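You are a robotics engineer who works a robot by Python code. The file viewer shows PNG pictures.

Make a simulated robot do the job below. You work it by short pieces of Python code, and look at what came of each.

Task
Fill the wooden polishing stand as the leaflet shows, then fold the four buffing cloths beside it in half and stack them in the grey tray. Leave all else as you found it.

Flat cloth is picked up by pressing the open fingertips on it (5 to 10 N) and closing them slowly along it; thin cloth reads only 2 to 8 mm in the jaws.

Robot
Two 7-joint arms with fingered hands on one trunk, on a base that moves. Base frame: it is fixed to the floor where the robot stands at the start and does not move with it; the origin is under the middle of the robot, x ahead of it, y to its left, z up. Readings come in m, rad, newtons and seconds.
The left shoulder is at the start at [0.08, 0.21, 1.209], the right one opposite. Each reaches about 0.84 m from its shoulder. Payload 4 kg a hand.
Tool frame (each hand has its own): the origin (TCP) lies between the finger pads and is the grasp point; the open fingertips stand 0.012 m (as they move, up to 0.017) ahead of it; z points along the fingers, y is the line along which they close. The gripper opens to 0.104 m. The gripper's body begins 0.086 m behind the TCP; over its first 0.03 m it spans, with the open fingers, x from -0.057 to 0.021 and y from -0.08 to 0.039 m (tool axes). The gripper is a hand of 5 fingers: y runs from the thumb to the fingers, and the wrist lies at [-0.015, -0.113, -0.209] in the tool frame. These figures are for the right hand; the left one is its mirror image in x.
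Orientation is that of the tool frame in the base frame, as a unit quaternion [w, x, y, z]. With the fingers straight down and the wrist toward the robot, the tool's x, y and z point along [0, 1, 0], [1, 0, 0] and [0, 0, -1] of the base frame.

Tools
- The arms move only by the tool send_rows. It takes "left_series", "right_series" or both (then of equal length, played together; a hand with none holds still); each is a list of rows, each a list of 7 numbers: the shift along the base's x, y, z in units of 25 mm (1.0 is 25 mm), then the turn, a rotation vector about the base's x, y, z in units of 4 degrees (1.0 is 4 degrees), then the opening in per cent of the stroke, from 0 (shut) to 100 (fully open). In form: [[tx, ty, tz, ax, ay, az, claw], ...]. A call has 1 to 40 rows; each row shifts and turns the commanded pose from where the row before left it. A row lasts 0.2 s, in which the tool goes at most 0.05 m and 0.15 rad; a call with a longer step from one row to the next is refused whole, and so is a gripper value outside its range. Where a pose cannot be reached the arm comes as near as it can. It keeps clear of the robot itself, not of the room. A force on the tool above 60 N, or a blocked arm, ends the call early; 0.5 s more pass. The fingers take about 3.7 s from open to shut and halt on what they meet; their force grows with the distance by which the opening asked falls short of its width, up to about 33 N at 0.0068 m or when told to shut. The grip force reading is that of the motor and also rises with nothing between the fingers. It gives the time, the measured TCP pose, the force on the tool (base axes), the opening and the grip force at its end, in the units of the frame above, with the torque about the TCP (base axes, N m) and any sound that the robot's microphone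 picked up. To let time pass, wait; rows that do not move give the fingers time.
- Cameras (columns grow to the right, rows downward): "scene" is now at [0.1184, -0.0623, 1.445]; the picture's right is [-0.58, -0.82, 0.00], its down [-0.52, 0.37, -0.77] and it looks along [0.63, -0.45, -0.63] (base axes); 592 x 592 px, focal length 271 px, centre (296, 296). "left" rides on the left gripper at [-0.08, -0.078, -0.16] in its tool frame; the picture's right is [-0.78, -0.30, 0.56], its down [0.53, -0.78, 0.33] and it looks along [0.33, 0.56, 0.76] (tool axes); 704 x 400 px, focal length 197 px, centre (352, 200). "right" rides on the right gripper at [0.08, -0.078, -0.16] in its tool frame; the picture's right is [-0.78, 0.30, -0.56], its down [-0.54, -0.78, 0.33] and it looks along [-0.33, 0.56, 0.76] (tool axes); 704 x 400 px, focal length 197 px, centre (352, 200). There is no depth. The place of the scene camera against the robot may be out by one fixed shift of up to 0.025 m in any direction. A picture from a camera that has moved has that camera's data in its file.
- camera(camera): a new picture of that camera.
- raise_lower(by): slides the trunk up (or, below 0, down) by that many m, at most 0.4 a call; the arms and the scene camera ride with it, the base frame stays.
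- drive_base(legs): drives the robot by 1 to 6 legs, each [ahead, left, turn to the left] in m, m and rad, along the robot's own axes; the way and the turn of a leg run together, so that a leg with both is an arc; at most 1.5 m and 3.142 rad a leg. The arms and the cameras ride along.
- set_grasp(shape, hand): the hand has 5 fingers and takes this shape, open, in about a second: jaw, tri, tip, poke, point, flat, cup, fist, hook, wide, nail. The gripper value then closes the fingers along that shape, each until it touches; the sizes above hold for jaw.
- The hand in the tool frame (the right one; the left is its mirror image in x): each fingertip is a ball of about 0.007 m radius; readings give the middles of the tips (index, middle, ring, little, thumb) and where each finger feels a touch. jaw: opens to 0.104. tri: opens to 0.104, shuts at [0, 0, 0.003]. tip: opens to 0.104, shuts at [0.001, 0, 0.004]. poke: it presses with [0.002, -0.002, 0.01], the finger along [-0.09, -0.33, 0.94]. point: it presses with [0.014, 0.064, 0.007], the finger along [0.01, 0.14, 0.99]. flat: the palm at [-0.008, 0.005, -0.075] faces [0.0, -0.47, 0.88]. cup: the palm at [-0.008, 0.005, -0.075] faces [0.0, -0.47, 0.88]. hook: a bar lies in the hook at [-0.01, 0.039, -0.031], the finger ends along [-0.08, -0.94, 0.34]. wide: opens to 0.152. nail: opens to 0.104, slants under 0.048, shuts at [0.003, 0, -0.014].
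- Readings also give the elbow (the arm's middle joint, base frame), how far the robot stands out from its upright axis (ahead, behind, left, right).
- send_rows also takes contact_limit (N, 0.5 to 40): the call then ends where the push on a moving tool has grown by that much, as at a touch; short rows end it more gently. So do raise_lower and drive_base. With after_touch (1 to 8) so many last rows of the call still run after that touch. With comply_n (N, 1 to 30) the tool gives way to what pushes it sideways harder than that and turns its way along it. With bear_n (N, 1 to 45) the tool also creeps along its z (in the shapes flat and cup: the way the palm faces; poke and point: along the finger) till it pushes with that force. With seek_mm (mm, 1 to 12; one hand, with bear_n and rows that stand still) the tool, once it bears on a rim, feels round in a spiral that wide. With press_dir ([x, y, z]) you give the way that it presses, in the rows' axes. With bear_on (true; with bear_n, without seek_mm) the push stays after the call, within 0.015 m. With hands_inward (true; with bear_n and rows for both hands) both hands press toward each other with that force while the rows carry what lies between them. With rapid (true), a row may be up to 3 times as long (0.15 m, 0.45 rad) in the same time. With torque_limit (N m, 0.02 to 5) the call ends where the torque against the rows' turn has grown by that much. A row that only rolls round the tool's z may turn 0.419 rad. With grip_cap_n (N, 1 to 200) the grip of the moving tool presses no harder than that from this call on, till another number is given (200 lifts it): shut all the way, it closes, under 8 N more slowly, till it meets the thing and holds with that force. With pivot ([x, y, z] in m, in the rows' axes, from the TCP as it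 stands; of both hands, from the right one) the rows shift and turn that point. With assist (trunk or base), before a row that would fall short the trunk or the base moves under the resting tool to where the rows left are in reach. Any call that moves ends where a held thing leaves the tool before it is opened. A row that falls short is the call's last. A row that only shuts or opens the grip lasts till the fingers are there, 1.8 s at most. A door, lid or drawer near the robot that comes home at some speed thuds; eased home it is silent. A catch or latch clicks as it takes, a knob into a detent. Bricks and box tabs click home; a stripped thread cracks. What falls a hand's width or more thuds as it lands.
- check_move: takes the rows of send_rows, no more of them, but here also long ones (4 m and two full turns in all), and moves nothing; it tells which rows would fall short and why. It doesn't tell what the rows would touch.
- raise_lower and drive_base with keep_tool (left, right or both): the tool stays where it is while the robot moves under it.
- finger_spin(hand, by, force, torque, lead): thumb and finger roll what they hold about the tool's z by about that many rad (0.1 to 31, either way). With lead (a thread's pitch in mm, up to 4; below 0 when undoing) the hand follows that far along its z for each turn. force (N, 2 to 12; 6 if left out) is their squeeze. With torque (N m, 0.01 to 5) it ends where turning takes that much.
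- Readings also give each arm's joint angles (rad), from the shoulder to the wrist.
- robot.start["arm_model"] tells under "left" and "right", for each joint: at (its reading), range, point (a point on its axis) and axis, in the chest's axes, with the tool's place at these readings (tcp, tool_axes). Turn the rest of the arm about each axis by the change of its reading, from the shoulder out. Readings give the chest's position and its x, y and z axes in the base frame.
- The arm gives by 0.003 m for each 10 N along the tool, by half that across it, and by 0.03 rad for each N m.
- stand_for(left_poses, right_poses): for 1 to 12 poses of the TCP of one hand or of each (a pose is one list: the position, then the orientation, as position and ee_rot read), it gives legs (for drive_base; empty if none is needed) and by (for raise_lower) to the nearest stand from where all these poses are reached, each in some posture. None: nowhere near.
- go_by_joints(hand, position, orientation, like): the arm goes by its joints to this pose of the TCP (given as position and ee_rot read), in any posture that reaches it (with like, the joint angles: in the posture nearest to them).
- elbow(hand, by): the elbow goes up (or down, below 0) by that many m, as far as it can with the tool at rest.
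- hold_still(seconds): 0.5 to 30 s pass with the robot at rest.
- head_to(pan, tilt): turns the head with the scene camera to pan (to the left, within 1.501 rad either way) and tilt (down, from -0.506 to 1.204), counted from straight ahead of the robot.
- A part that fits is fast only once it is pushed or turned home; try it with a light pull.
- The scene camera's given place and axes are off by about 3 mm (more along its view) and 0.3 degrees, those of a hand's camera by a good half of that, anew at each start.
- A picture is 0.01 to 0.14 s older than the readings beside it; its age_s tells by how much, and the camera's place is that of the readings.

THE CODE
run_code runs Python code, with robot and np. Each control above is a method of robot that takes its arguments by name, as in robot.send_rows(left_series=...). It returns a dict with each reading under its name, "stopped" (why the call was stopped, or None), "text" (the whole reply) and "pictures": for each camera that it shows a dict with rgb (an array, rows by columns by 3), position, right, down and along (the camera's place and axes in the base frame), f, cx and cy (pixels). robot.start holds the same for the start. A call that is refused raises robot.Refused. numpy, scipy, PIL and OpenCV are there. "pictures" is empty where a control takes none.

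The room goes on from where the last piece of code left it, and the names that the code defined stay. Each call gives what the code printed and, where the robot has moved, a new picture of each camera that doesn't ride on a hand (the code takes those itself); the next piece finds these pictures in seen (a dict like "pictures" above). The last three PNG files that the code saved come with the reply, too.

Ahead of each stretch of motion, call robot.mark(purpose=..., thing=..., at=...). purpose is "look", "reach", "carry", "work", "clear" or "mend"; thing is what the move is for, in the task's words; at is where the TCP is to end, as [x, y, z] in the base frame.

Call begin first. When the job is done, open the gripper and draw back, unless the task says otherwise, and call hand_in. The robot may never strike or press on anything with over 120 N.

Request:
begin()

```text
The code runs in /workdir/runs/start0.
t: 0.0
left_position: [0.5336, 0.0329, 1.054]
left_ee_rot: [-0.002, 0.708, 0.706, -0.001]
left_wrist_force: [0.0, 0.0, 0.0]
left_moment: [0.0, 0.0, 0.0]
left_gripper_width: 0.1037
left_gripper_force: 0.0
left_shape: jaw
left_fingertips: [[-0.0061, 0.0587, 0.0028], [0.0109, 0.0589, 0.004], [0.0283, 0.0592, -0.0003], [0.0431, 0.0576, -0.019], [0.0, -0.0585, 0.0016]]
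left_joint angles: [-0.941, 1.049, 0.7, 1.646, -0.789, -1.707, -0.126]
left_elbow: [0.218, -0.001, 1.046]
right_position: [0.328, -0.3168, 0.9649]
right_ee_rot: [-0.001, 0.707, 0.707, 0.0]
right_wrist_force: [0.0, 0.0, 0.0]
right_moment: [0.0, 0.0, 0.0]
right_gripper_width: 0.1037
right_gripper_force: 0.0
right_shape: jaw
right_fingertips: [[0.0069, 0.0585, 0.0031], [-0.0118, 0.059, 0.0043], [-0.0278, 0.0591, -0.0006], [-0.0425, 0.0577, -0.0189], [0.0006, -0.0586, 0.0022]]
right_joint angles: [1.712, 0.358, -1.063, 2.391, 0.684, -1.864, -0.145]
right_elbow: [0.049, -0.303, 0.924]
trunk travel left (down, up): [-0.584, 0.256]
robot x, y, heading: [0.0018, -0.0031, 0.003]
stands out: [0.61, 0.27, 0.3, 0.38]
chest position: [0.0023, -0.0014, 1.2085]
chest axes: [[1.0, 0.0, -0.0019], [0.0, 1.0, 0.0012], [0.0019, -0.0012, 1.0]]
head pan, tilt: [-0.616, 0.684]
at 0 s; pictures: scene
```

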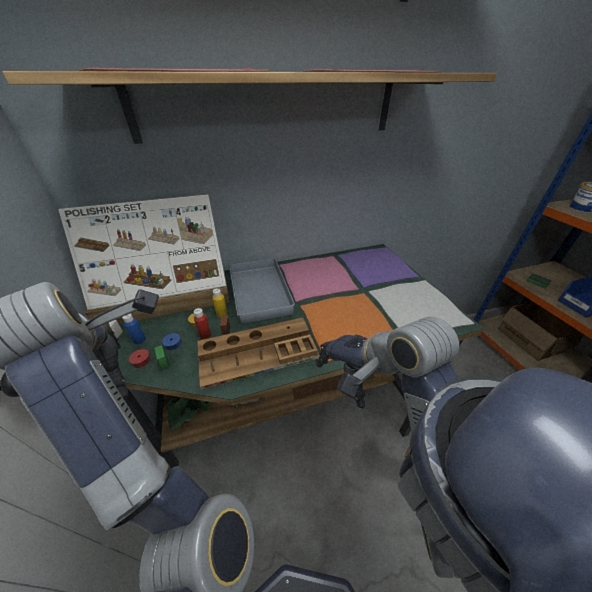

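```python
from PIL import Image
import cv2, json
print(robot.start.keys())
print(json.dumps(robot.start['arm_model'],default=str))
p=robot.start['pictures']['scene']
print({k:v for k,v in p.items() if k!='rgb'})
def crop(p,box,s=4,name='c.png'):
    im=Image.fromarray(p['rgb']).crop(box)
    im=im.resize((im.width*s,im.height*s),Image.LANCZOS); im.save(name)
crop(p,(50,180,330,410),4,'a.png')
L=robot.camera(camera='left'); R=robot.camera(camera='right')
print(L['text'])
Image.fromarray(L['pictures']['left']['rgb']).resize((1408,800),Image.LANCZOS).save('l.png')
Image.fromarray(R['pictures']['right']['rgb']).resize((1408,800),Image.LANCZOS).save('r.png')
```

```text
dict_keys(['stopped', 'text', 't', 'left_position', 'left_ee_rot', 'left_wrist_force', 'left_moment', 'left_gripper_width', 'left_gripper_force', 'left_shape', 'left_fingertips', 'left_joint angles', 'left_elbow', 'right_position', 'right_ee_rot', 'right_wrist_force', 'right_moment', 'right_gripper_width', 'right_gripper_force', 'right_shape', 'right_fingertips', 'right_joint angles', 'right_elbow', 'trunk travel left (down, up)', 'robot x, y, heading', 'stands out', 'chest position', 'chest axes', 'head pan, tilt', 'pictures', 'arm_model'])
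{"left": {"at": [-0.94021, 1.04859, 0.699, 1.64567, -0.78871, -1.70658, -0.12549], "range": [[-1.8675, 1.8675], [-1.15192, 2.16421], [-2.56563, 2.56563], [0.03491, 2.56563], [-2.86234, 2.86234], [-2.00713, 2.00713], [-3.00197, 3.00197]], "point": [[0.0776, 0.2115, 0.07], [0.0777, 0.2114, 0.0], [0.1238, 0.1484, -0.0447], [0.2164, -0.0002, -0.1624], [0.2726, 0.0256, -0.0863], [0.4161, 0.0509, 0.0565], [0.4583, 0.0508, 0.0007]], "axis": [[-0.0019, 0.0012, 1.0], [-0.8077, -0.5896, -0.0008], [-0.5119, 0.7007, 0.497], [-0.4301, -0.7099, 0.5578], [-0.7032, -0.1241, -0.7001], [0.0985, -0.9922, 0.0769], [-0.6024, 0.002, 0.7982]], "slides": [false, false, false, false, false, false, false], "tcp": [0.5297, 0.0354, -0.1526], "tool_axes": [[0.0014, 1.0, -0.0015], [1.0, -0.0014, 0.0007], [0.0007, -0.0015, -1.0]]}, "right": {"at": [1.71269, 0.35849, -1.06221, 2.39162, 0.68487, -1.86454, -0.14399], "range": [[-1.8675, 1.8675], [-1.15192, 2.16421], [-2.56563, 2.56563], [0.03491, 2.56563], [-2.86234, 2.86234], [-2.00713, 2.00713], [-3.00197, 3.00197]], "point": [[0.0776, -0.2085, 0.0705], [0.0777, -0.2086, 0.0005], [0.0734, -0.2399, -0.0838], [0.0474, -0.3016, -0.2838], [0.092, -0.3016, -0.1965], [0.2104, -0.3295, -0.0327], [0.2527, -0.3295, -0.0885]], "axis": [[0.0019, -0.0012, -1.0], [-0.9899, 0.1414, -0.002], [-0.0479, -0.3485, -0.9361], [-0.5984, -0.7404, 0.3063], [0.5801, -0.1367, 0.803], [-0.1139, -0.9897, -0.0862], [0.6041, 0.0, -0.7969]], "slides": [false, false, false, false, false, false, false], "tcp": [0.3244, -0.3145, -0.2416], "tool_axes": [[-0.0005, 1.0, -0.0004], [1.0, 0.0005, 0.0028], [0.0028, -0.0004, -1.0]]}}
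{'position': array([ 0.1184, -0.0623,  1.445 ]), 'right': array([-5.774e-01, -8.165e-01,  1.000e-04]), 'down': array([-0.5172,  0.3656, -0.7739]), 'along': array([ 0.6318, -0.4468, -0.6334]), 'f': 271.3, 'cx': 296.0, 'cy': 296.0, 'age_s': 0.037}
taken
at 0 s; pictures: a.png, l.png, r.png
```

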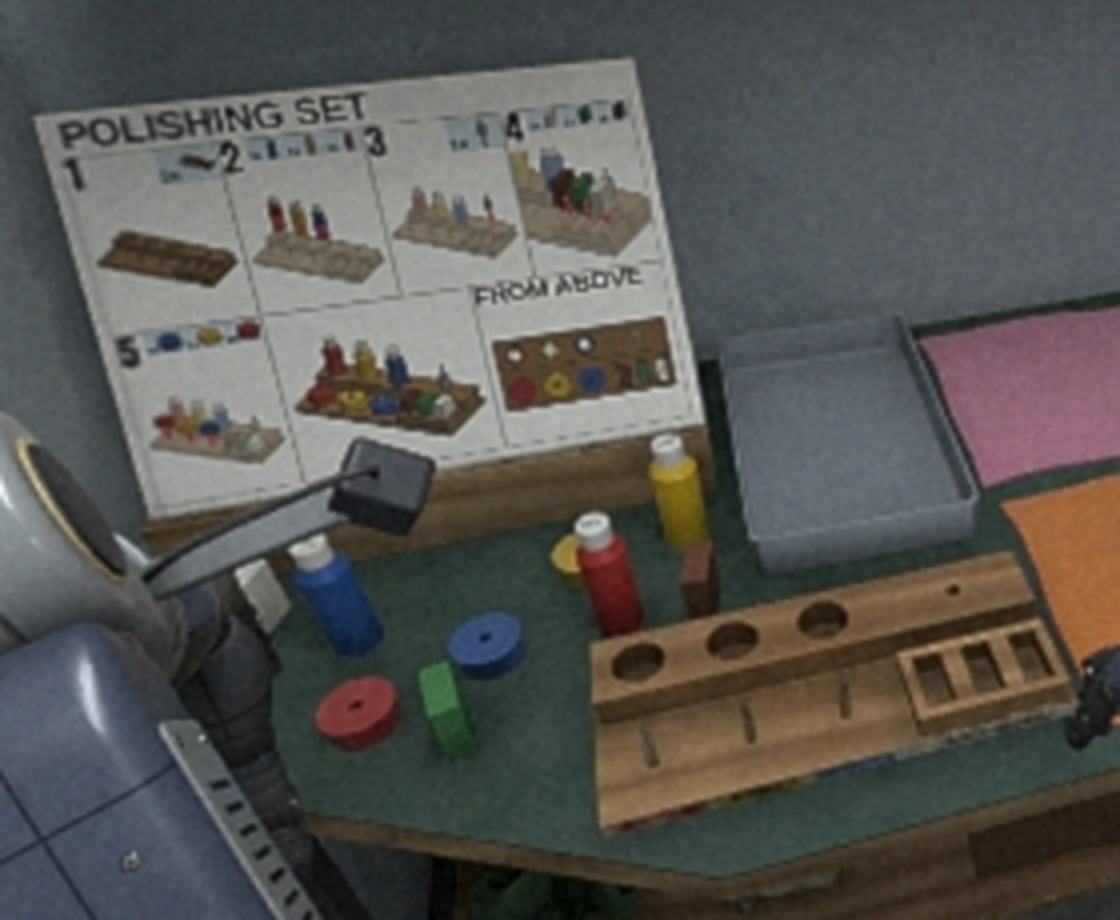

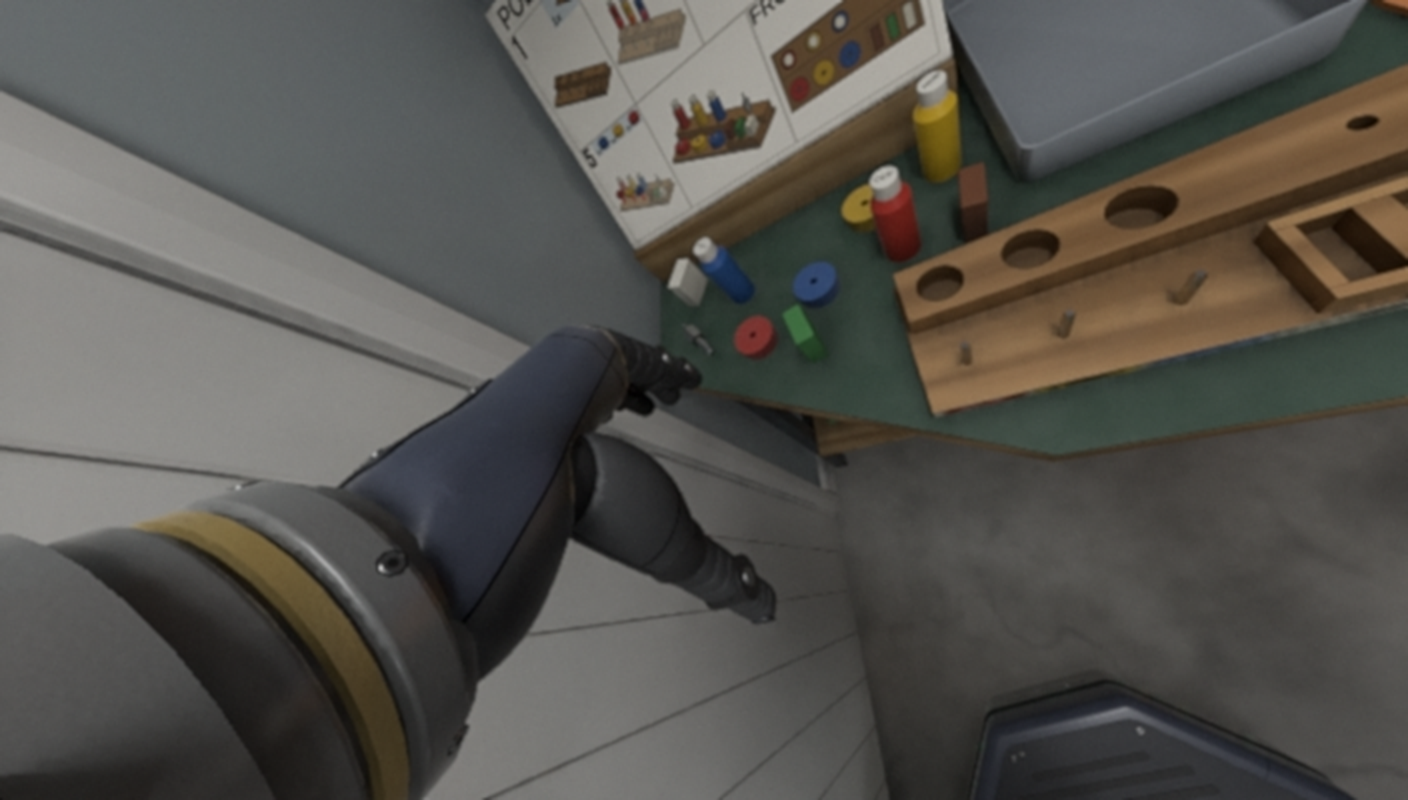

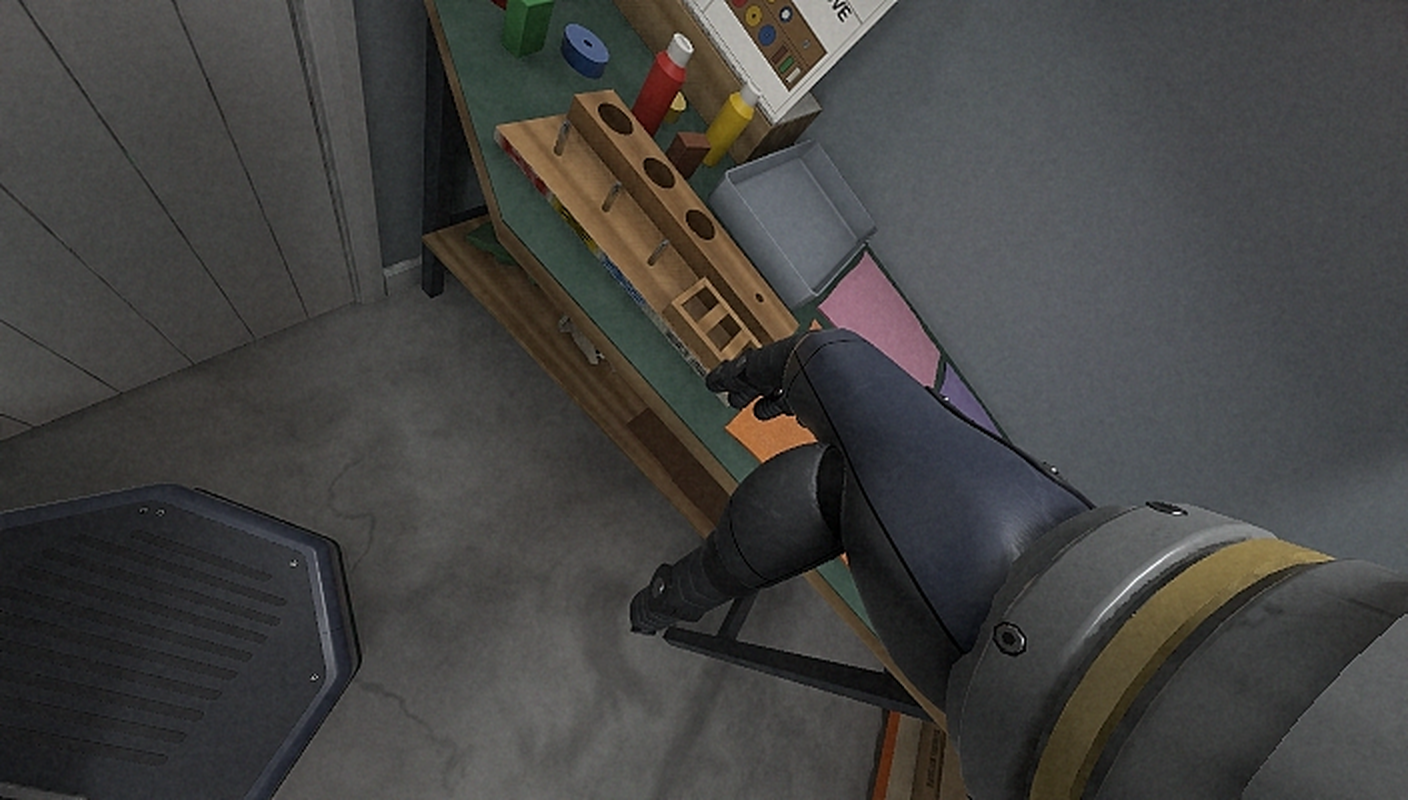

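```python
import time
def snap(c,n=8):
    ps=[robot.camera(camera=c)['pictures'][c] for i in range(n)]
    p=dict(ps[-1]); p['rgb']=np.clip(np.mean([q['rgb'].astype(float) for q in ps],0)+.5,0,255).astype(np.uint8)
    return p
S0=snap('scene',12); L0=snap('left',12); R0=snap('right',12)
def crop(p,box,s=4,name='c.png',gain=1.0):
    im=Image.fromarray(np.clip(p['rgb']*float(gain),0,255).astype(np.uint8)).crop(box)
    im=im.resize((int(im.width*s),int(im.height*s)),Image.BICUBIC); im.save(name)
crop(S0,(55,190,230,315),8,'a.png',1.4)
crop(L0,(240,0,500,200),5,'l.png',1.4)
crop(R0,(230,0,460,210),5,'r.png',1.4)
for p in (S0,L0,R0): print({k:v for k,v in p.items() if k!='rgb'})
```

```text
{'position': array([ 0.1184, -0.0623,  1.445 ]), 'right': array([-5.774e-01, -8.165e-01,  1.000e-04]), 'down': array([-0.5172,  0.3656, -0.7739]), 'along': array([ 0.6318, -0.4468, -0.6334]), 'f': 271.3, 'cx': 296.0, 'cy': 296.0, 'age_s': 0.037}
{'position': array([ 0.4565, -0.0481,  1.2135]), 'right': array([-0.2986, -0.7754, -0.5564]), 'down': array([-0.7764,  0.5364, -0.3309]), 'along': array([ 0.555 ,  0.3331, -0.7622]), 'f': 196.9, 'cx': 352.0, 'cy': 200.0, 'age_s': 0.026}
{'position': array([ 0.2498, -0.2369,  1.1252]), 'right': array([ 0.2959, -0.7768,  0.5559]), 'down': array([-0.7768, -0.5344, -0.3334]), 'along': array([ 0.5559, -0.3331, -0.7615]), 'f': 196.9, 'cx': 352.0, 'cy': 200.0, 'age_s': 0.052}
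at 0 s; pictures: a.png, l.png, r.png
```

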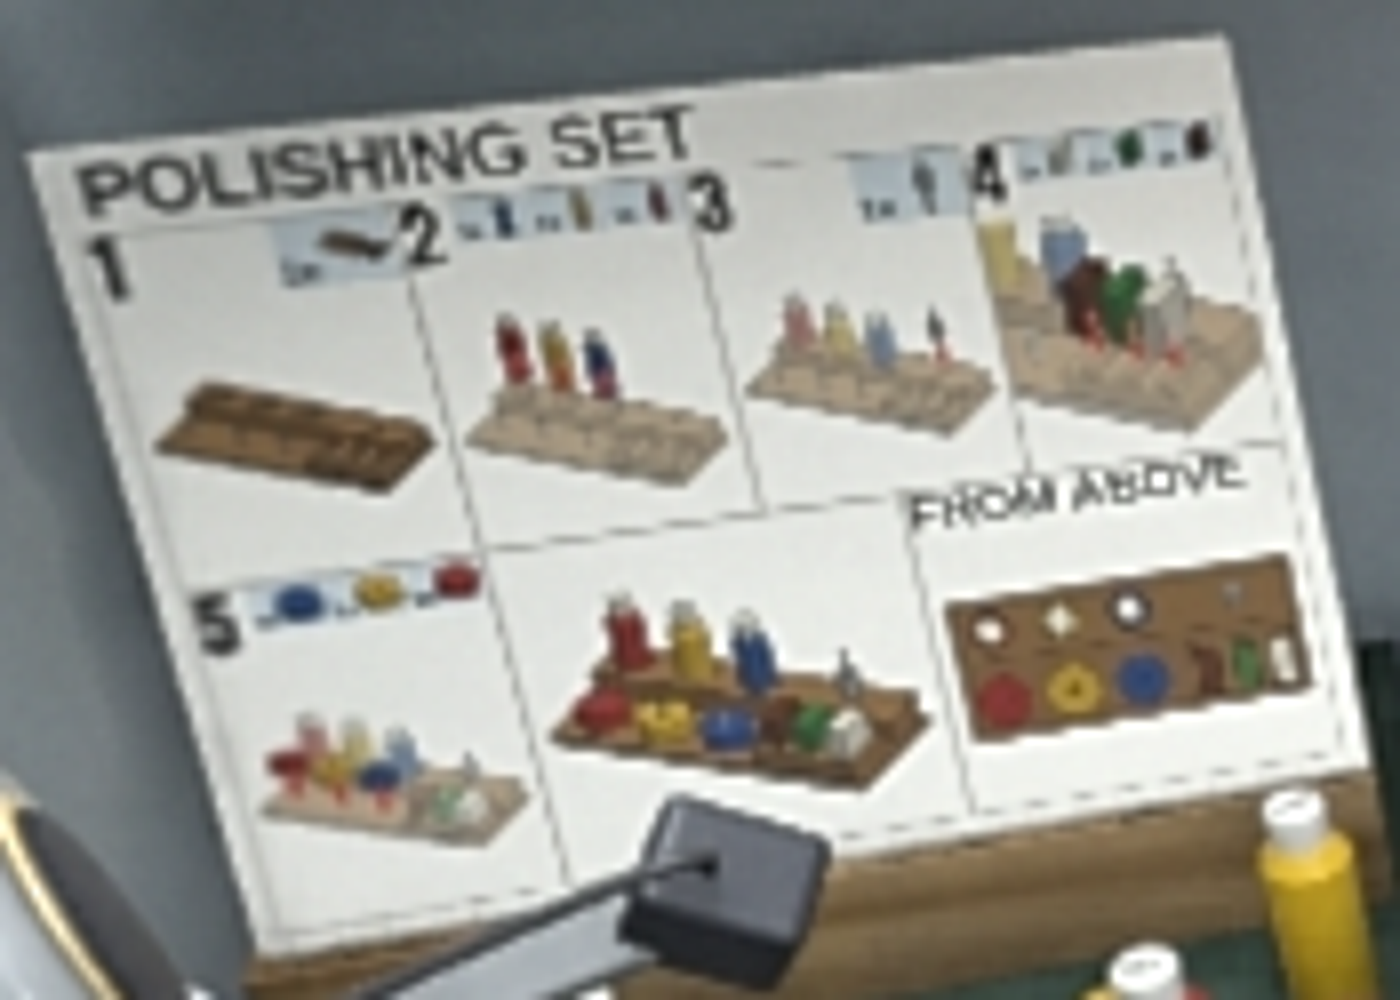

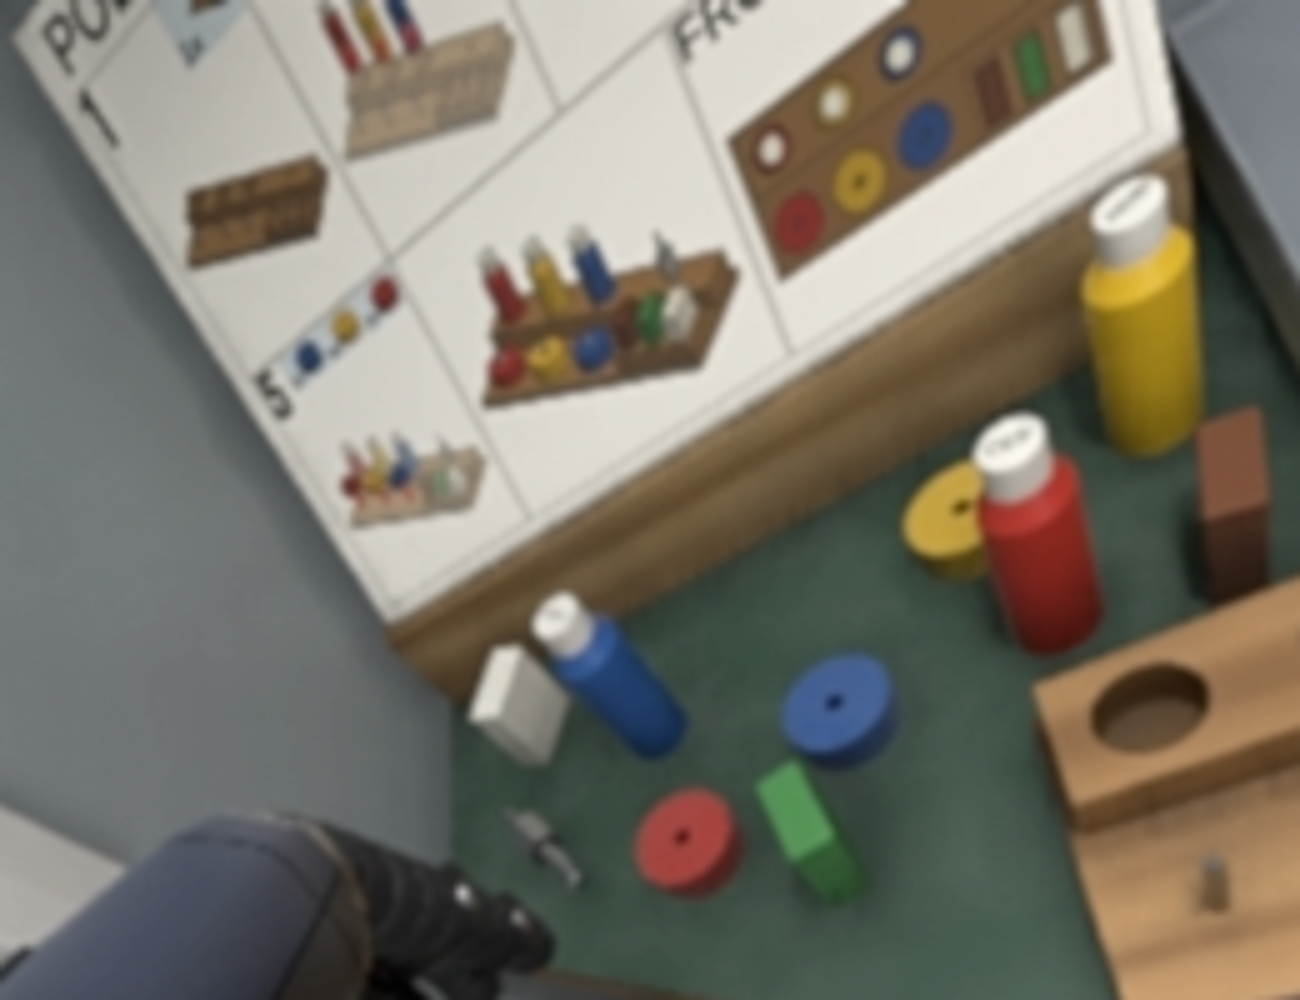

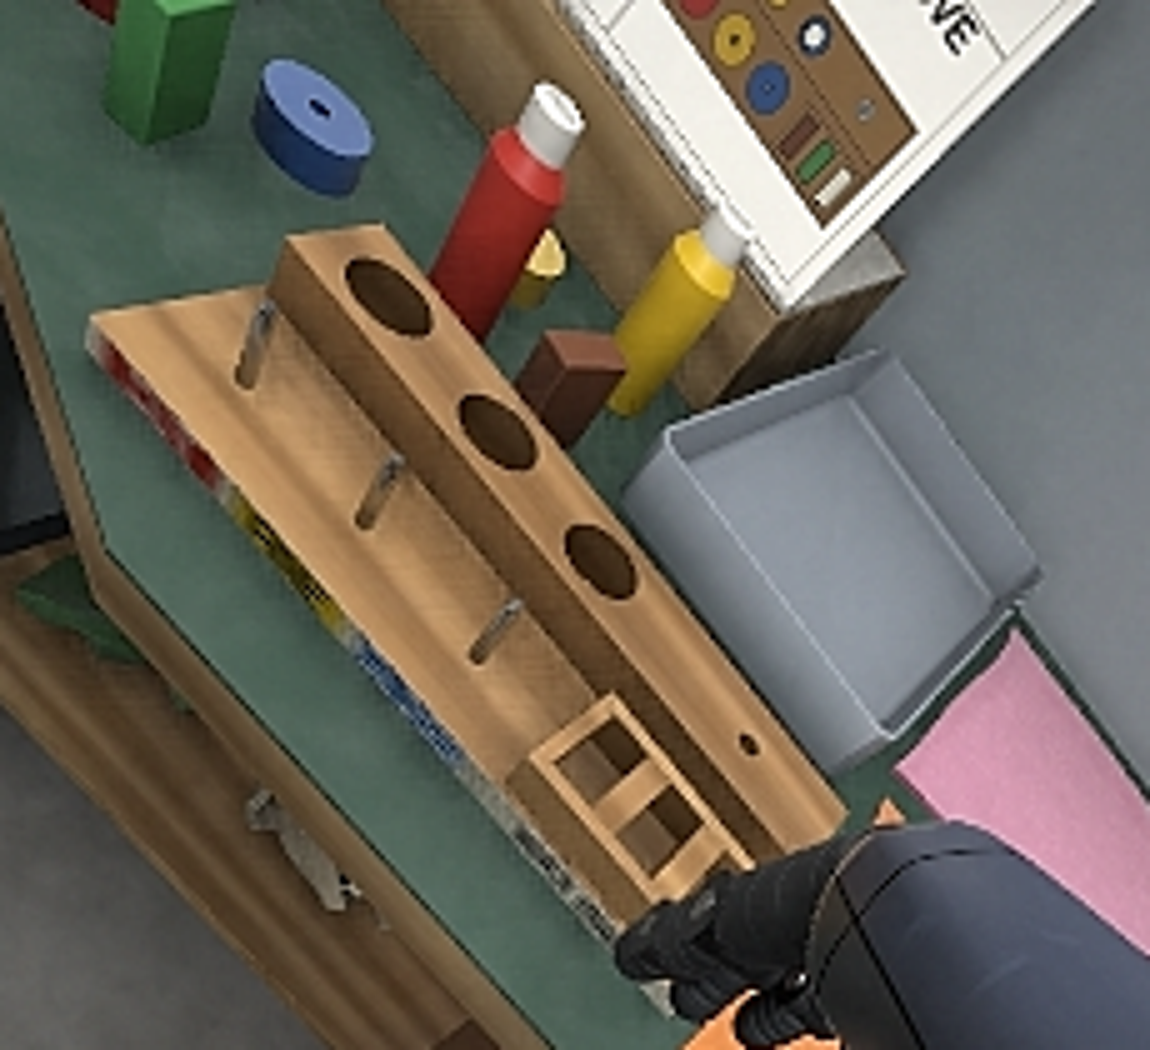

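```python
np.set_printoptions(precision=4,suppress=True,linewidth=160)
from scipy.spatial.transform import Rotation as Rot
from PIL import ImageDraw
def ray(p,u,v):
    d=p['along']+p['right']*(u-p['cx'])/p['f']+p['down']*(v-p['cy'])/p['f']
    return np.array(p['position'],float),d/np.linalg.norm(d)
def onz(p,u,v,z):
    o,d=ray(p,u,v); return o+d*(z-o[2])/d[2]
def proj(p,X):
    X=np.atleast_2d(X)-p['position']; z=X@p['along']
    return np.stack([p['cx']+p['f']*(X@p['right'])/z,p['cy']+p['f']*(X@p['down'])/z],-1)
def tri(*obs):
    A=np.zeros((3,3));b=np.zeros(3)
    for p,u,v in obs:
        o,d=ray(p,u,v);M=np.eye(3)-np.outer(d,d);A+=M;b+=M@o
    X=np.linalg.solve(A,b)
    return X,[np.round(proj(p,X)[0]-[u,v],1).tolist() for p,u,v in obs]
l=lambda x,y:(L0,240+x/5,y/5); r=lambda x,y:(R0,230+x/5,y/5); l2=lambda x,y:(L0,x/2,y/2); s=lambda x,y:(S0,50+x/4,180+y/4)
T={'redcap':(l(1011,443),r(557,108),s(594,521)),
'yelcap':(l(1129,203),r(733,222),s(667,443)),
'bluewheel':(l(835,703),r(320,107),s(486,637)),
'hole1':(l(1150,707),r(389,297),s(637,662)),
'hole2':(l2(1030,248),r(497,431),s(732,640)),
'hole3':(l2(1141,207),r(600,561),s(822,619)),
'hole4':(l2(1362,122),r(749,744),s(953,590)),
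'cornerBL':(l(1033,688),r(385,226),s(590,645)),
'cornerFL':(l2(934,413),r(92,316),s(603,829)),
'peg1base':(l(1214,905),r(244,383),s(653,763)),
'peg1top':(l(1212,863),r(267,308),s(644,731)),
'peg2base':(l2(1062,332),r(364,523),s(750,739)),
'peg3base':(l2(1180,298),r(478,658),s(844,715)),
'browntop':(l(1232,463),r(585,350),s(699,563)),
}
for k,o in T.items(): print(k,*tri(*o[:2]),*tri(*o))
crop(S0,(100,240,340,410),6,'a.png',1.4)
crop(S0,(260,230,500,400),6,'b.png',1.4)
```

```text
redcap [ 0.7506 -0.1595  0.9285] [[-0.1, 0.3], [0.2, -0.1]] [ 0.7455 -0.1614  0.9294] [[2.5, 0.4], [0.3, 0.9], [-2.0, -0.6]]
yelcap [ 0.8119 -0.2409  0.9261] [[-0.1, 0.4], [0.3, -0.1]] [ 0.8057 -0.2414  0.9266] [[2.3, 1.1], [-0.0, 0.7], [-1.5, -1.1]]
bluewheel [ 0.7711 -0.0681  0.8487] [[-0.0, 0.1], [0.1, -0.0]] [ 0.765  -0.0703  0.8504] [[1.8, 0.7], [-0.0, 0.7], [-1.7, -1.0]]
hole1 [ 0.6669 -0.1486  0.867 ] [[-0.2, 0.5], [0.4, -0.0]] [ 0.664  -0.1497  0.8664] [[1.5, 1.3], [0.2, 1.2], [-1.4, -1.2]]
hole2 [ 0.6486 -0.2109  0.8661] [[-0.2, 0.6], [0.4, -0.1]] [ 0.646  -0.2121  0.8651] [[1.7, 1.4], [0.2, 1.3], [-1.5, -1.2]]
hole3 [ 0.6292 -0.2739  0.8647] [[-0.2, 0.4], [0.2, -0.1]] [ 0.6273 -0.2748  0.8635] [[1.4, 1.2], [-0.0, 1.1], [-1.1, -1.0]]
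hole4 [ 0.6018 -0.3707  0.8627] [[-0.0, 0.0], [0.0, -0.0]] [ 0.5997 -0.371   0.8611] [[1.5, 1.6], [-0.5, 1.1], [-0.9, -1.4]]
cornerBL [ 0.704  -0.1272  0.866 ] [[0.1, -0.2], [-0.2, -0.0]] [ 0.6998 -0.1285  0.8659] [[2.0, 0.7], [-0.6, 1.2], [-1.6, -1.4]]
cornerFL [ 0.5768 -0.0822  0.8397] [[-0.1, 0.4], [0.5, 0.0]] [ 0.5738 -0.0843  0.8385] [[2.2, 1.4], [0.5, 2.2], [-2.3, -1.4]]
peg1base [ 0.6034 -0.1274  0.8379] [[-0.1, 0.4], [0.4, -0.0]] [ 0.6011 -0.1291  0.8373] [[1.8, 0.9], [0.5, 1.4], [-1.8, -0.8]]
peg1top [ 0.6023 -0.1275  0.8717] [[-0.3, 0.7], [0.7, -0.0]] [ 0.5999 -0.1294  0.8715] [[1.9, 1.1], [1.0, 1.4], [-1.9, -0.5]]
peg2base [ 0.5853 -0.1911  0.8376] [[-0.4, 0.8], [0.7, -0.0]] [ 0.5834 -0.1921  0.8358] [[1.1, 1.8], [0.4, 1.4], [-1.3, -1.3]]
peg3base [ 0.5665 -0.255   0.836 ] [[-0.4, 0.7], [0.5, -0.1]] [ 0.565  -0.2557  0.834 ] [[0.6, 1.8], [0.0, 1.2], [-0.9, -1.3]]
browntop [ 0.7286 -0.2195  0.8751] [[-0.1, 0.4], [0.3, -0.1]] [ 0.7236 -0.221   0.8749] [[2.6, 1.2], [0.0, 1.4], [-2.0, -1.4]]
at 0 s; pictures: a.png, b.png
```

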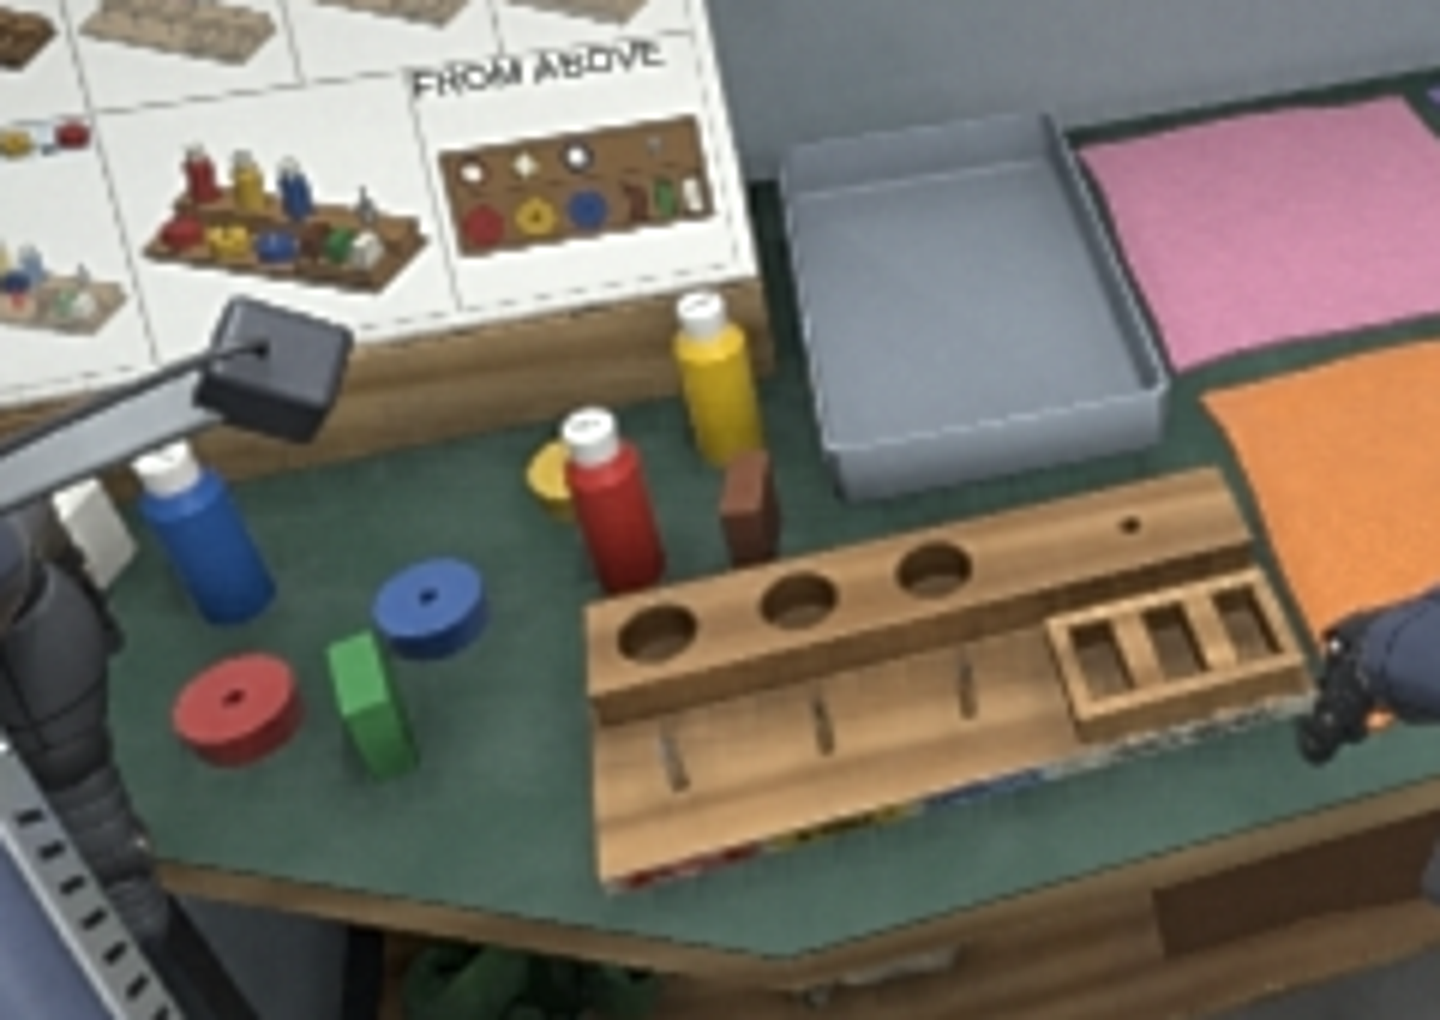

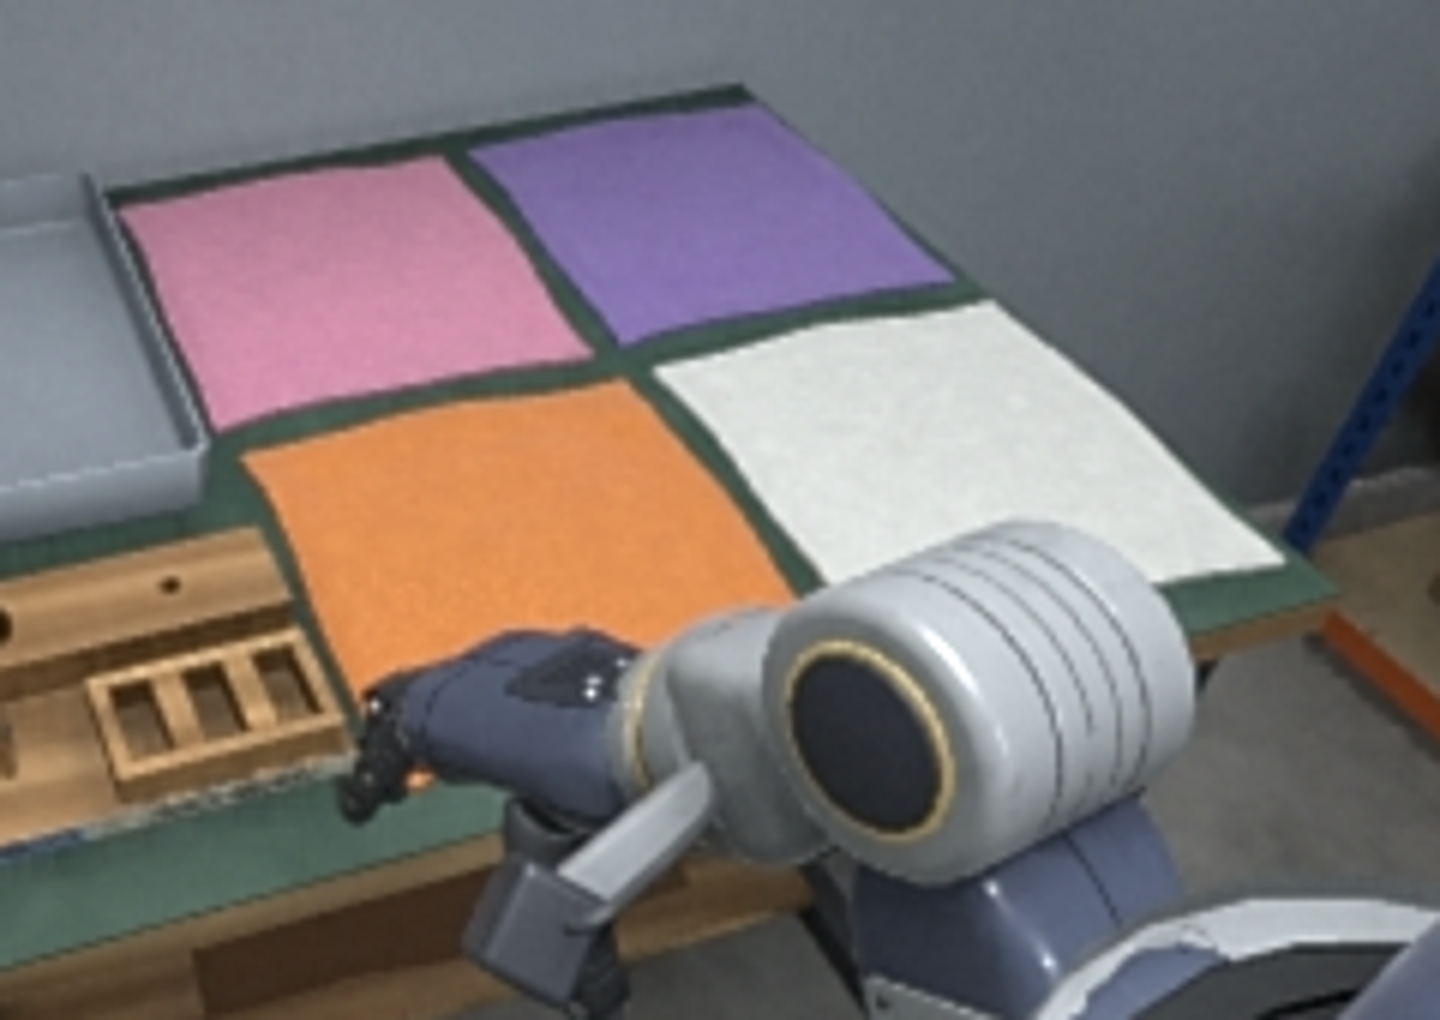

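```python
from scipy.optimize import least_squares
def shifted(p,d,rv=(0,0,0)):
    q=dict(p); q['position']=p['position']+np.array(d); Rm=Rot.from_rotvec(rv).as_matrix()
    for k in('right','down','along'): q[k]=Rm@p[k]
    return q
keys=list(T)
def res(x):
    cams={id(S0):shifted(S0,x[:3],x[3:6]),id(L0):shifted(L0,x[6:9],x[9:12]),id(R0):shifted(R0,x[12:15],x[15:18])}
    out=[]
    Xs={}
    for i,k in enumerate(keys):
        X=x[18+3*i:21+3*i]; Xs[k]=X
        for p,u,v in T[k]: out+=list((proj(cams[id(p)],X)[0]-[u,v])/0.35)
    out+=list(x[:3]/0.015)+list(x[3:6]/0.004)+list(x[6:9]/0.0015)+list(x[9:12]/0.0025)+list(x[12:15]/0.0015)+list(x[15:18]/0.0025)
    for g in (['hole1','hole2','hole3','hole4','cornerBL'],['cornerFL','peg1base','peg2base','peg3base'],['redcap','yelcap']):
        zs=np.array([Xs[k][2] for k in g]); out+=list((zs-zs.mean())/0.0005)
    return np.array(out)
x0=np.r_[np.zeros(18),np.concatenate([tri(*T[k][:2])[0] for k in keys])]
sol=least_squares(res,x0); print(sol.x[:18].reshape(6,3), np.sqrt(np.mean(sol.fun**2)))
for i,k in enumerate(keys): print(k,sol.x[18+3*i:21+3*i])
Sc=shifted(S0,sol.x[:3],sol.x[3:6]); Lc=shifted(L0,sol.x[6:9],sol.x[9:12]); Rc=shifted(R0,sol.x[12:15],sol.x[15:18])
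print('table corner',tri((Lc,1053/2,456/2),(Rc,230+105/5,548/5),(Sc,100+785/6,240+957/6)))
print('green bottom',tri((Lc,240+835/5,903/5),(Rc,230+148/5,143/5),(Sc,100+378/6,240+783/6)))
def ortho(p,z,xr,yr,res_=0.001,name='o.png',gain=1.3,grid=0.05):
    xs=np.arange(xr[1],xr[0],-res_); ys=np.arange(yr[1],yr[0],-res_)
    Y,X=np.meshgrid(ys,xs); P=np.stack([X,Y,np.full_like(X,z)],-1).reshape(-1,3)
    uv=proj(p,P).reshape(len(xs),len(ys),2).astype(np.float32)-0.5
    im=cv2.remap(p['rgb'],uv[...,0],uv[...,1],cv2.INTER_CUBIC)
    im=Image.fromarray(np.clip(im*float(gain),0,255).astype(np.uint8)); d=ImageDraw.Draw(im,'RGBA')
    if grid:
        for gx in np.arange(np.ceil(xr[0]/grid)*grid,xr[1],grid):
            v=(xr[1]-gx)/res_; d.line([(0,v),(im.width,v)],fill=(255,255,255,60)); d.text((2,v),f'{gx:.2f}',fill=(255,255,0,255))
        for gy in np.arange(np.ceil(yr[0]/grid)*grid,yr[1],grid):
            u=(yr[1]-gy)/res_; d.line([(u,0),(u,im.height)],fill=(255,255,255,60)); d.text((u+2,2),f'{gy:.2f}',fill=(255,255,0,255))
    if name: im.save(name)
    return im
ortho(Sc,0.826,(0.2,1.1),(-1.2,0.25),0.001,'a.png')
ortho(Lc,0.826,(0.45,1.05),(-0.45,0.25),0.0006,'b.png');
```

```text
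[[ 0.0001  0.0047  0.0104]
 [-0.0017  0.0007  0.0018]
 [-0.0011  0.0006  0.0007]
 [-0.      0.0007 -0.0023]
 [ 0.0011 -0.0006 -0.0008]
 [-0.0019 -0.0004  0.0007]] 0.6887340719559534
redcap [ 0.7515 -0.1606  0.9275]
yelcap [ 0.8099 -0.2414  0.927 ]
bluewheel [ 0.7716 -0.0687  0.8476]
hole1 [ 0.667  -0.1492  0.8659]
hole2 [ 0.6479 -0.2117  0.8658]
hole3 [ 0.6277 -0.2741  0.8657]
hole4 [ 0.599  -0.3688  0.8653]
cornerBL [ 0.7033 -0.1276  0.8655]
cornerFL [ 0.5765 -0.0828  0.8382]
peg1base [ 0.6028 -0.1281  0.838 ]
peg1top [ 0.6018 -0.1283  0.8719]
peg2base [ 0.5841 -0.1916  0.838 ]
peg3base [ 0.5646 -0.2548  0.8379]
browntop [ 0.7273 -0.2204  0.8751]
table corner (array([ 0.5094, -0.1326,  0.8209]), [[0.7, -0.4], [0.1, 0.0], [-0.4, 0.4]])
green bottom (array([ 0.7095, -0.0209,  0.8106]), [[-0.2, -1.8], [-4.4, -0.3], [1.3, -1.4]])
at 0 s; pictures: a.png, b.png
```

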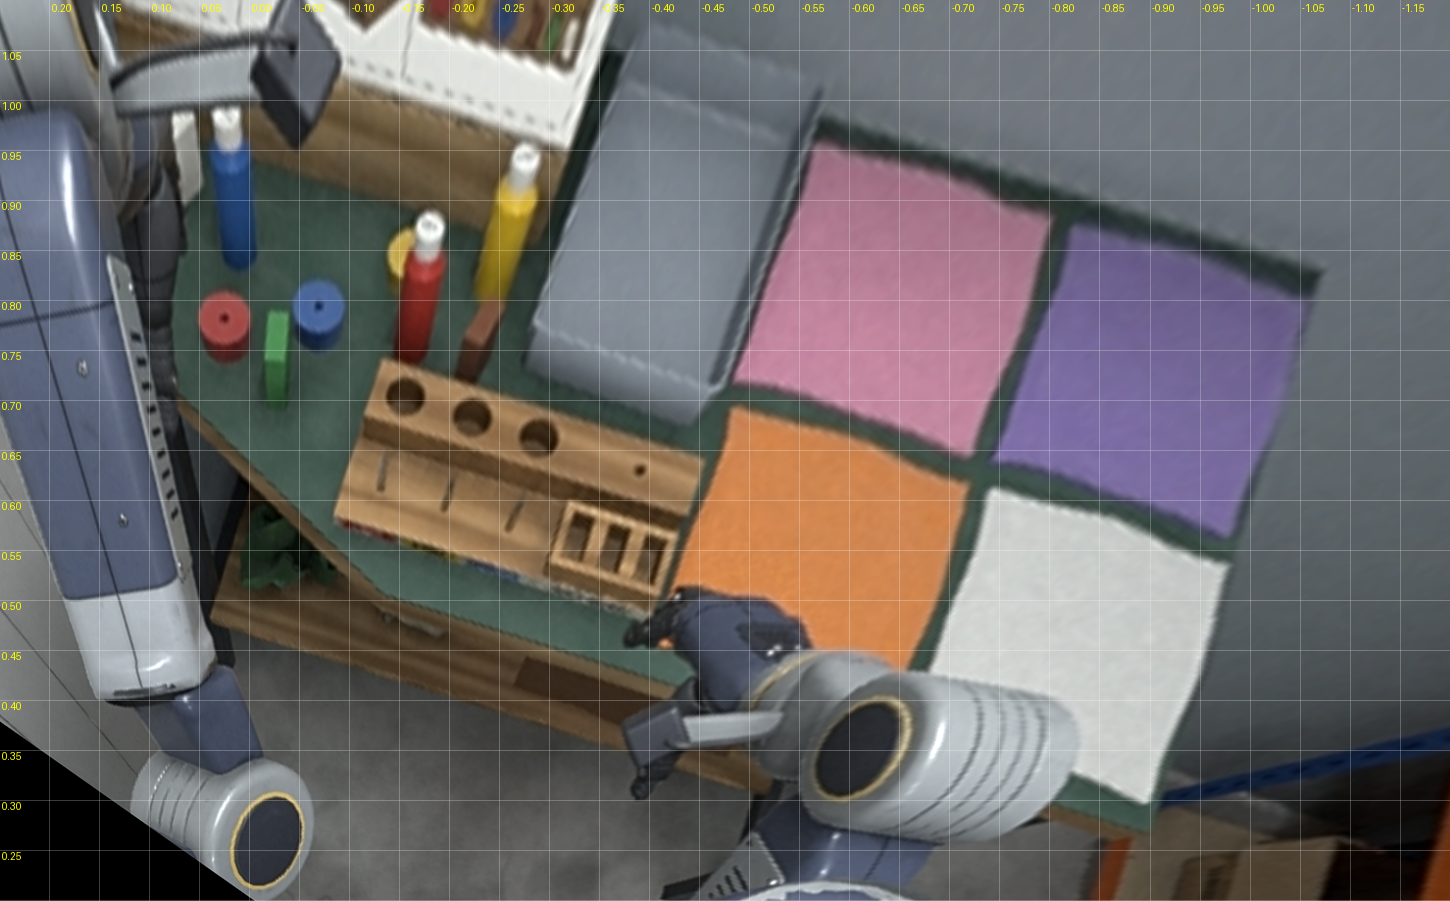

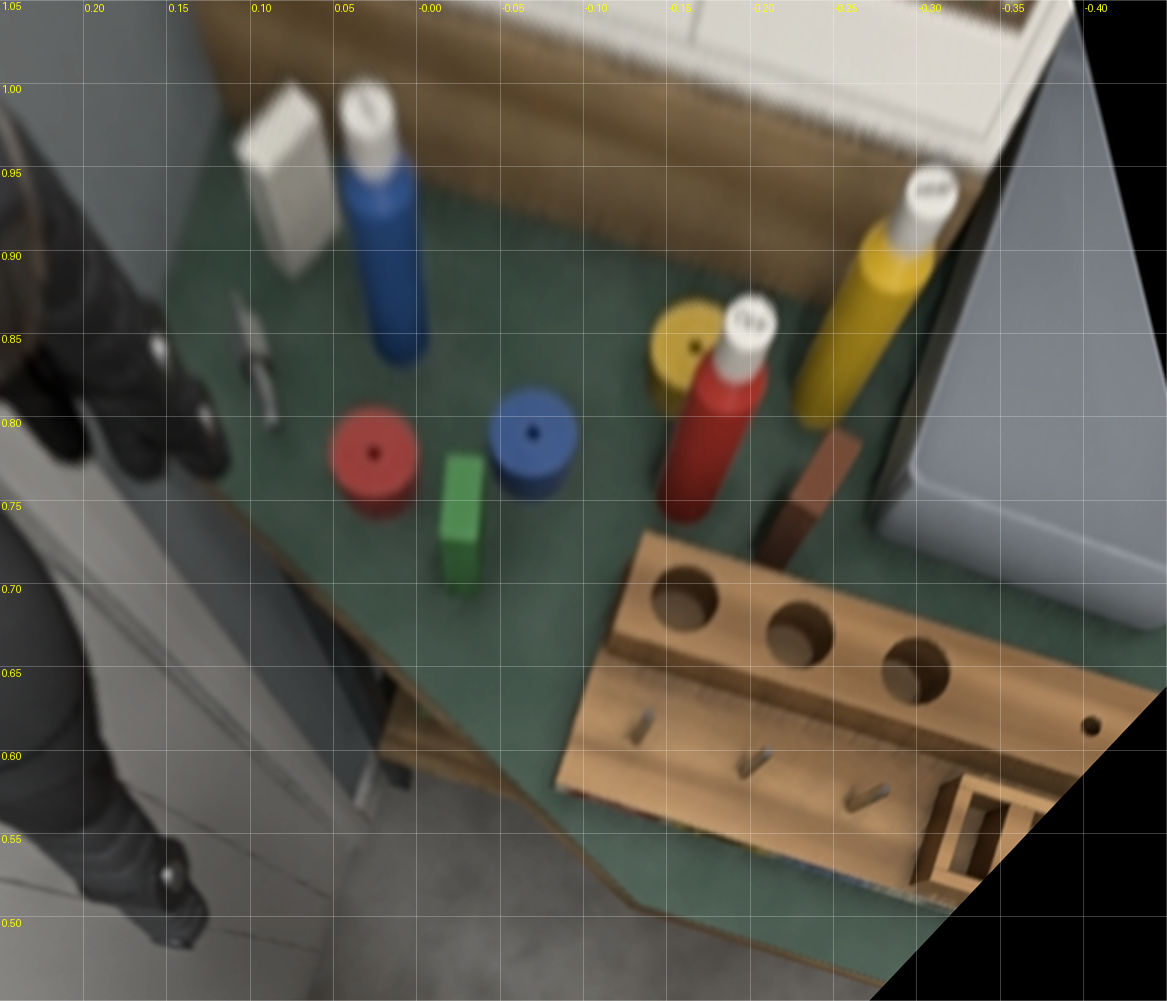

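```python
TH=np.radians(-17.0); U=np.array([np.cos(TH),np.sin(TH),0]); V=np.array([-np.sin(TH),np.cos(TH),0]); Z=np.array([0,0,1.])
B=np.stack([U,V,Z],1)
W=lambda u,v,z: B@np.array([u,v,z],float)
Bn=lambda X: np.asarray(X)@B
def orthoB(p,z,ur,vr,res_=0.001,name='o.png',gain=1.3,grid=0.05):
    q=dict(p)
    for k in('position','right','down','along'): q[k]=Bn(p[k])
    return ortho(q,z,ur,vr,res_,name,gain,grid)
for i,k in enumerate(keys): print(k,Bn(sol.x[18+3*i:21+3*i]))
orthoB(Sc,0.822,(0.4,1.2),(-0.85,0.45),0.001,'a.png')
ims=[orthoB(c,0.8657,(0.55,0.76),(-0.28,0.12),0.0004,None,grid=0.02) for c in (Sc,Lc,Rc)]
def vstack(ims,name):
    im=Image.new('RGB',(max(i.width for i in ims),sum(i.height for i in ims))); y=0
    for i in ims: im.paste(i,(0,y)); y+=i.height
    im.save(name)
def hstack(ims,name):
    im=Image.new('RGB',(sum(i.width for i in ims),max(i.height for i in ims))); y=0
    for i in ims: im.paste(i,(y,0)); y+=i.width
    im.save(name)
vstack(ims,'b.png')
crop(L0,(320,110,400,190),12,'c.png',1.6)
print('block front bottom',Bn(onz(Lc,240+460/5,700/5,0.822)),Bn(onz(Sc,100+240/6,240+478/6,0.822)),Bn(onz(Rc,230+718/5,400/5,0.822)))
X,e=tri((Lc,240+1180/5,140/5),(Rc,230+787/5,308/5),(Sc,100+757/6,240+277/6)); print('leaflet BR',Bn(X),e)
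X,e=tri((Lc,240+393/5,620/5),(Sc,55+258/8,190+955/8)); print('leaflet BL',Bn(X),e)
X,e=tri((Lc,240+15/5,40/5),(Sc,55+25/8,190+150/8)); print('leaflet TL',Bn(X),e)
X,e=tri((Lc,240+683/5,837/5),(Sc,100+235/6,240+697/6)); print('redwheel',Bn(X),e)
print('base',onz(Rc,360/2,660/2,0.0),onz(Lc,1105/2,675/2,0.0))
```

```text
redcap [0.7656 0.0661 0.9275]
yelcap [0.8451 0.006  0.927 ]
bluewheel [0.7579 0.1599 0.8476]
hole1 [0.6815 0.0524 0.8659]
hole2 [ 0.6815 -0.013   0.8658]
hole3 [ 0.6804 -0.0786  0.8657]
hole4 [ 0.6807 -0.1776  0.8653]
cornerBL [0.7099 0.0836 0.8655]
cornerFL [0.5755 0.0893 0.8382]
peg1base [0.6139 0.0537 0.838 ]
peg1top [0.6131 0.0532 0.8719]
peg2base [ 0.6146 -0.0124  0.838 ]
peg3base [ 0.6145 -0.0786  0.8379]
browntop [0.7599 0.0018 0.8751]
block front bottom [0.912  0.3961 0.822 ] [0.9081 0.2693 0.822 ] [ 0.9442 -0.0188  0.822 ]
leaflet BR [ 0.899  -0.0251  0.9008] [[0.5, -0.6], [-0.7, 0.1], [-0.0, -0.3]]
leaflet BL [0.9649 0.4195 0.8616] [[0.0, 0.1], [-0.0, -0.1]]
leaflet TL [1.0742 0.3937 1.1525] [[-0.0, 0.1], [0.1, -0.0]]
redwheel [0.7242 0.2452 0.843 ] [[-0.2, 0.0], [0.2, 0.0]]
base [ 0.0863 -0.2454 -0.    ] [ 0.2277 -0.1108  0.    ]
at 0 s; pictures: a.png, b.png, c.png
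```

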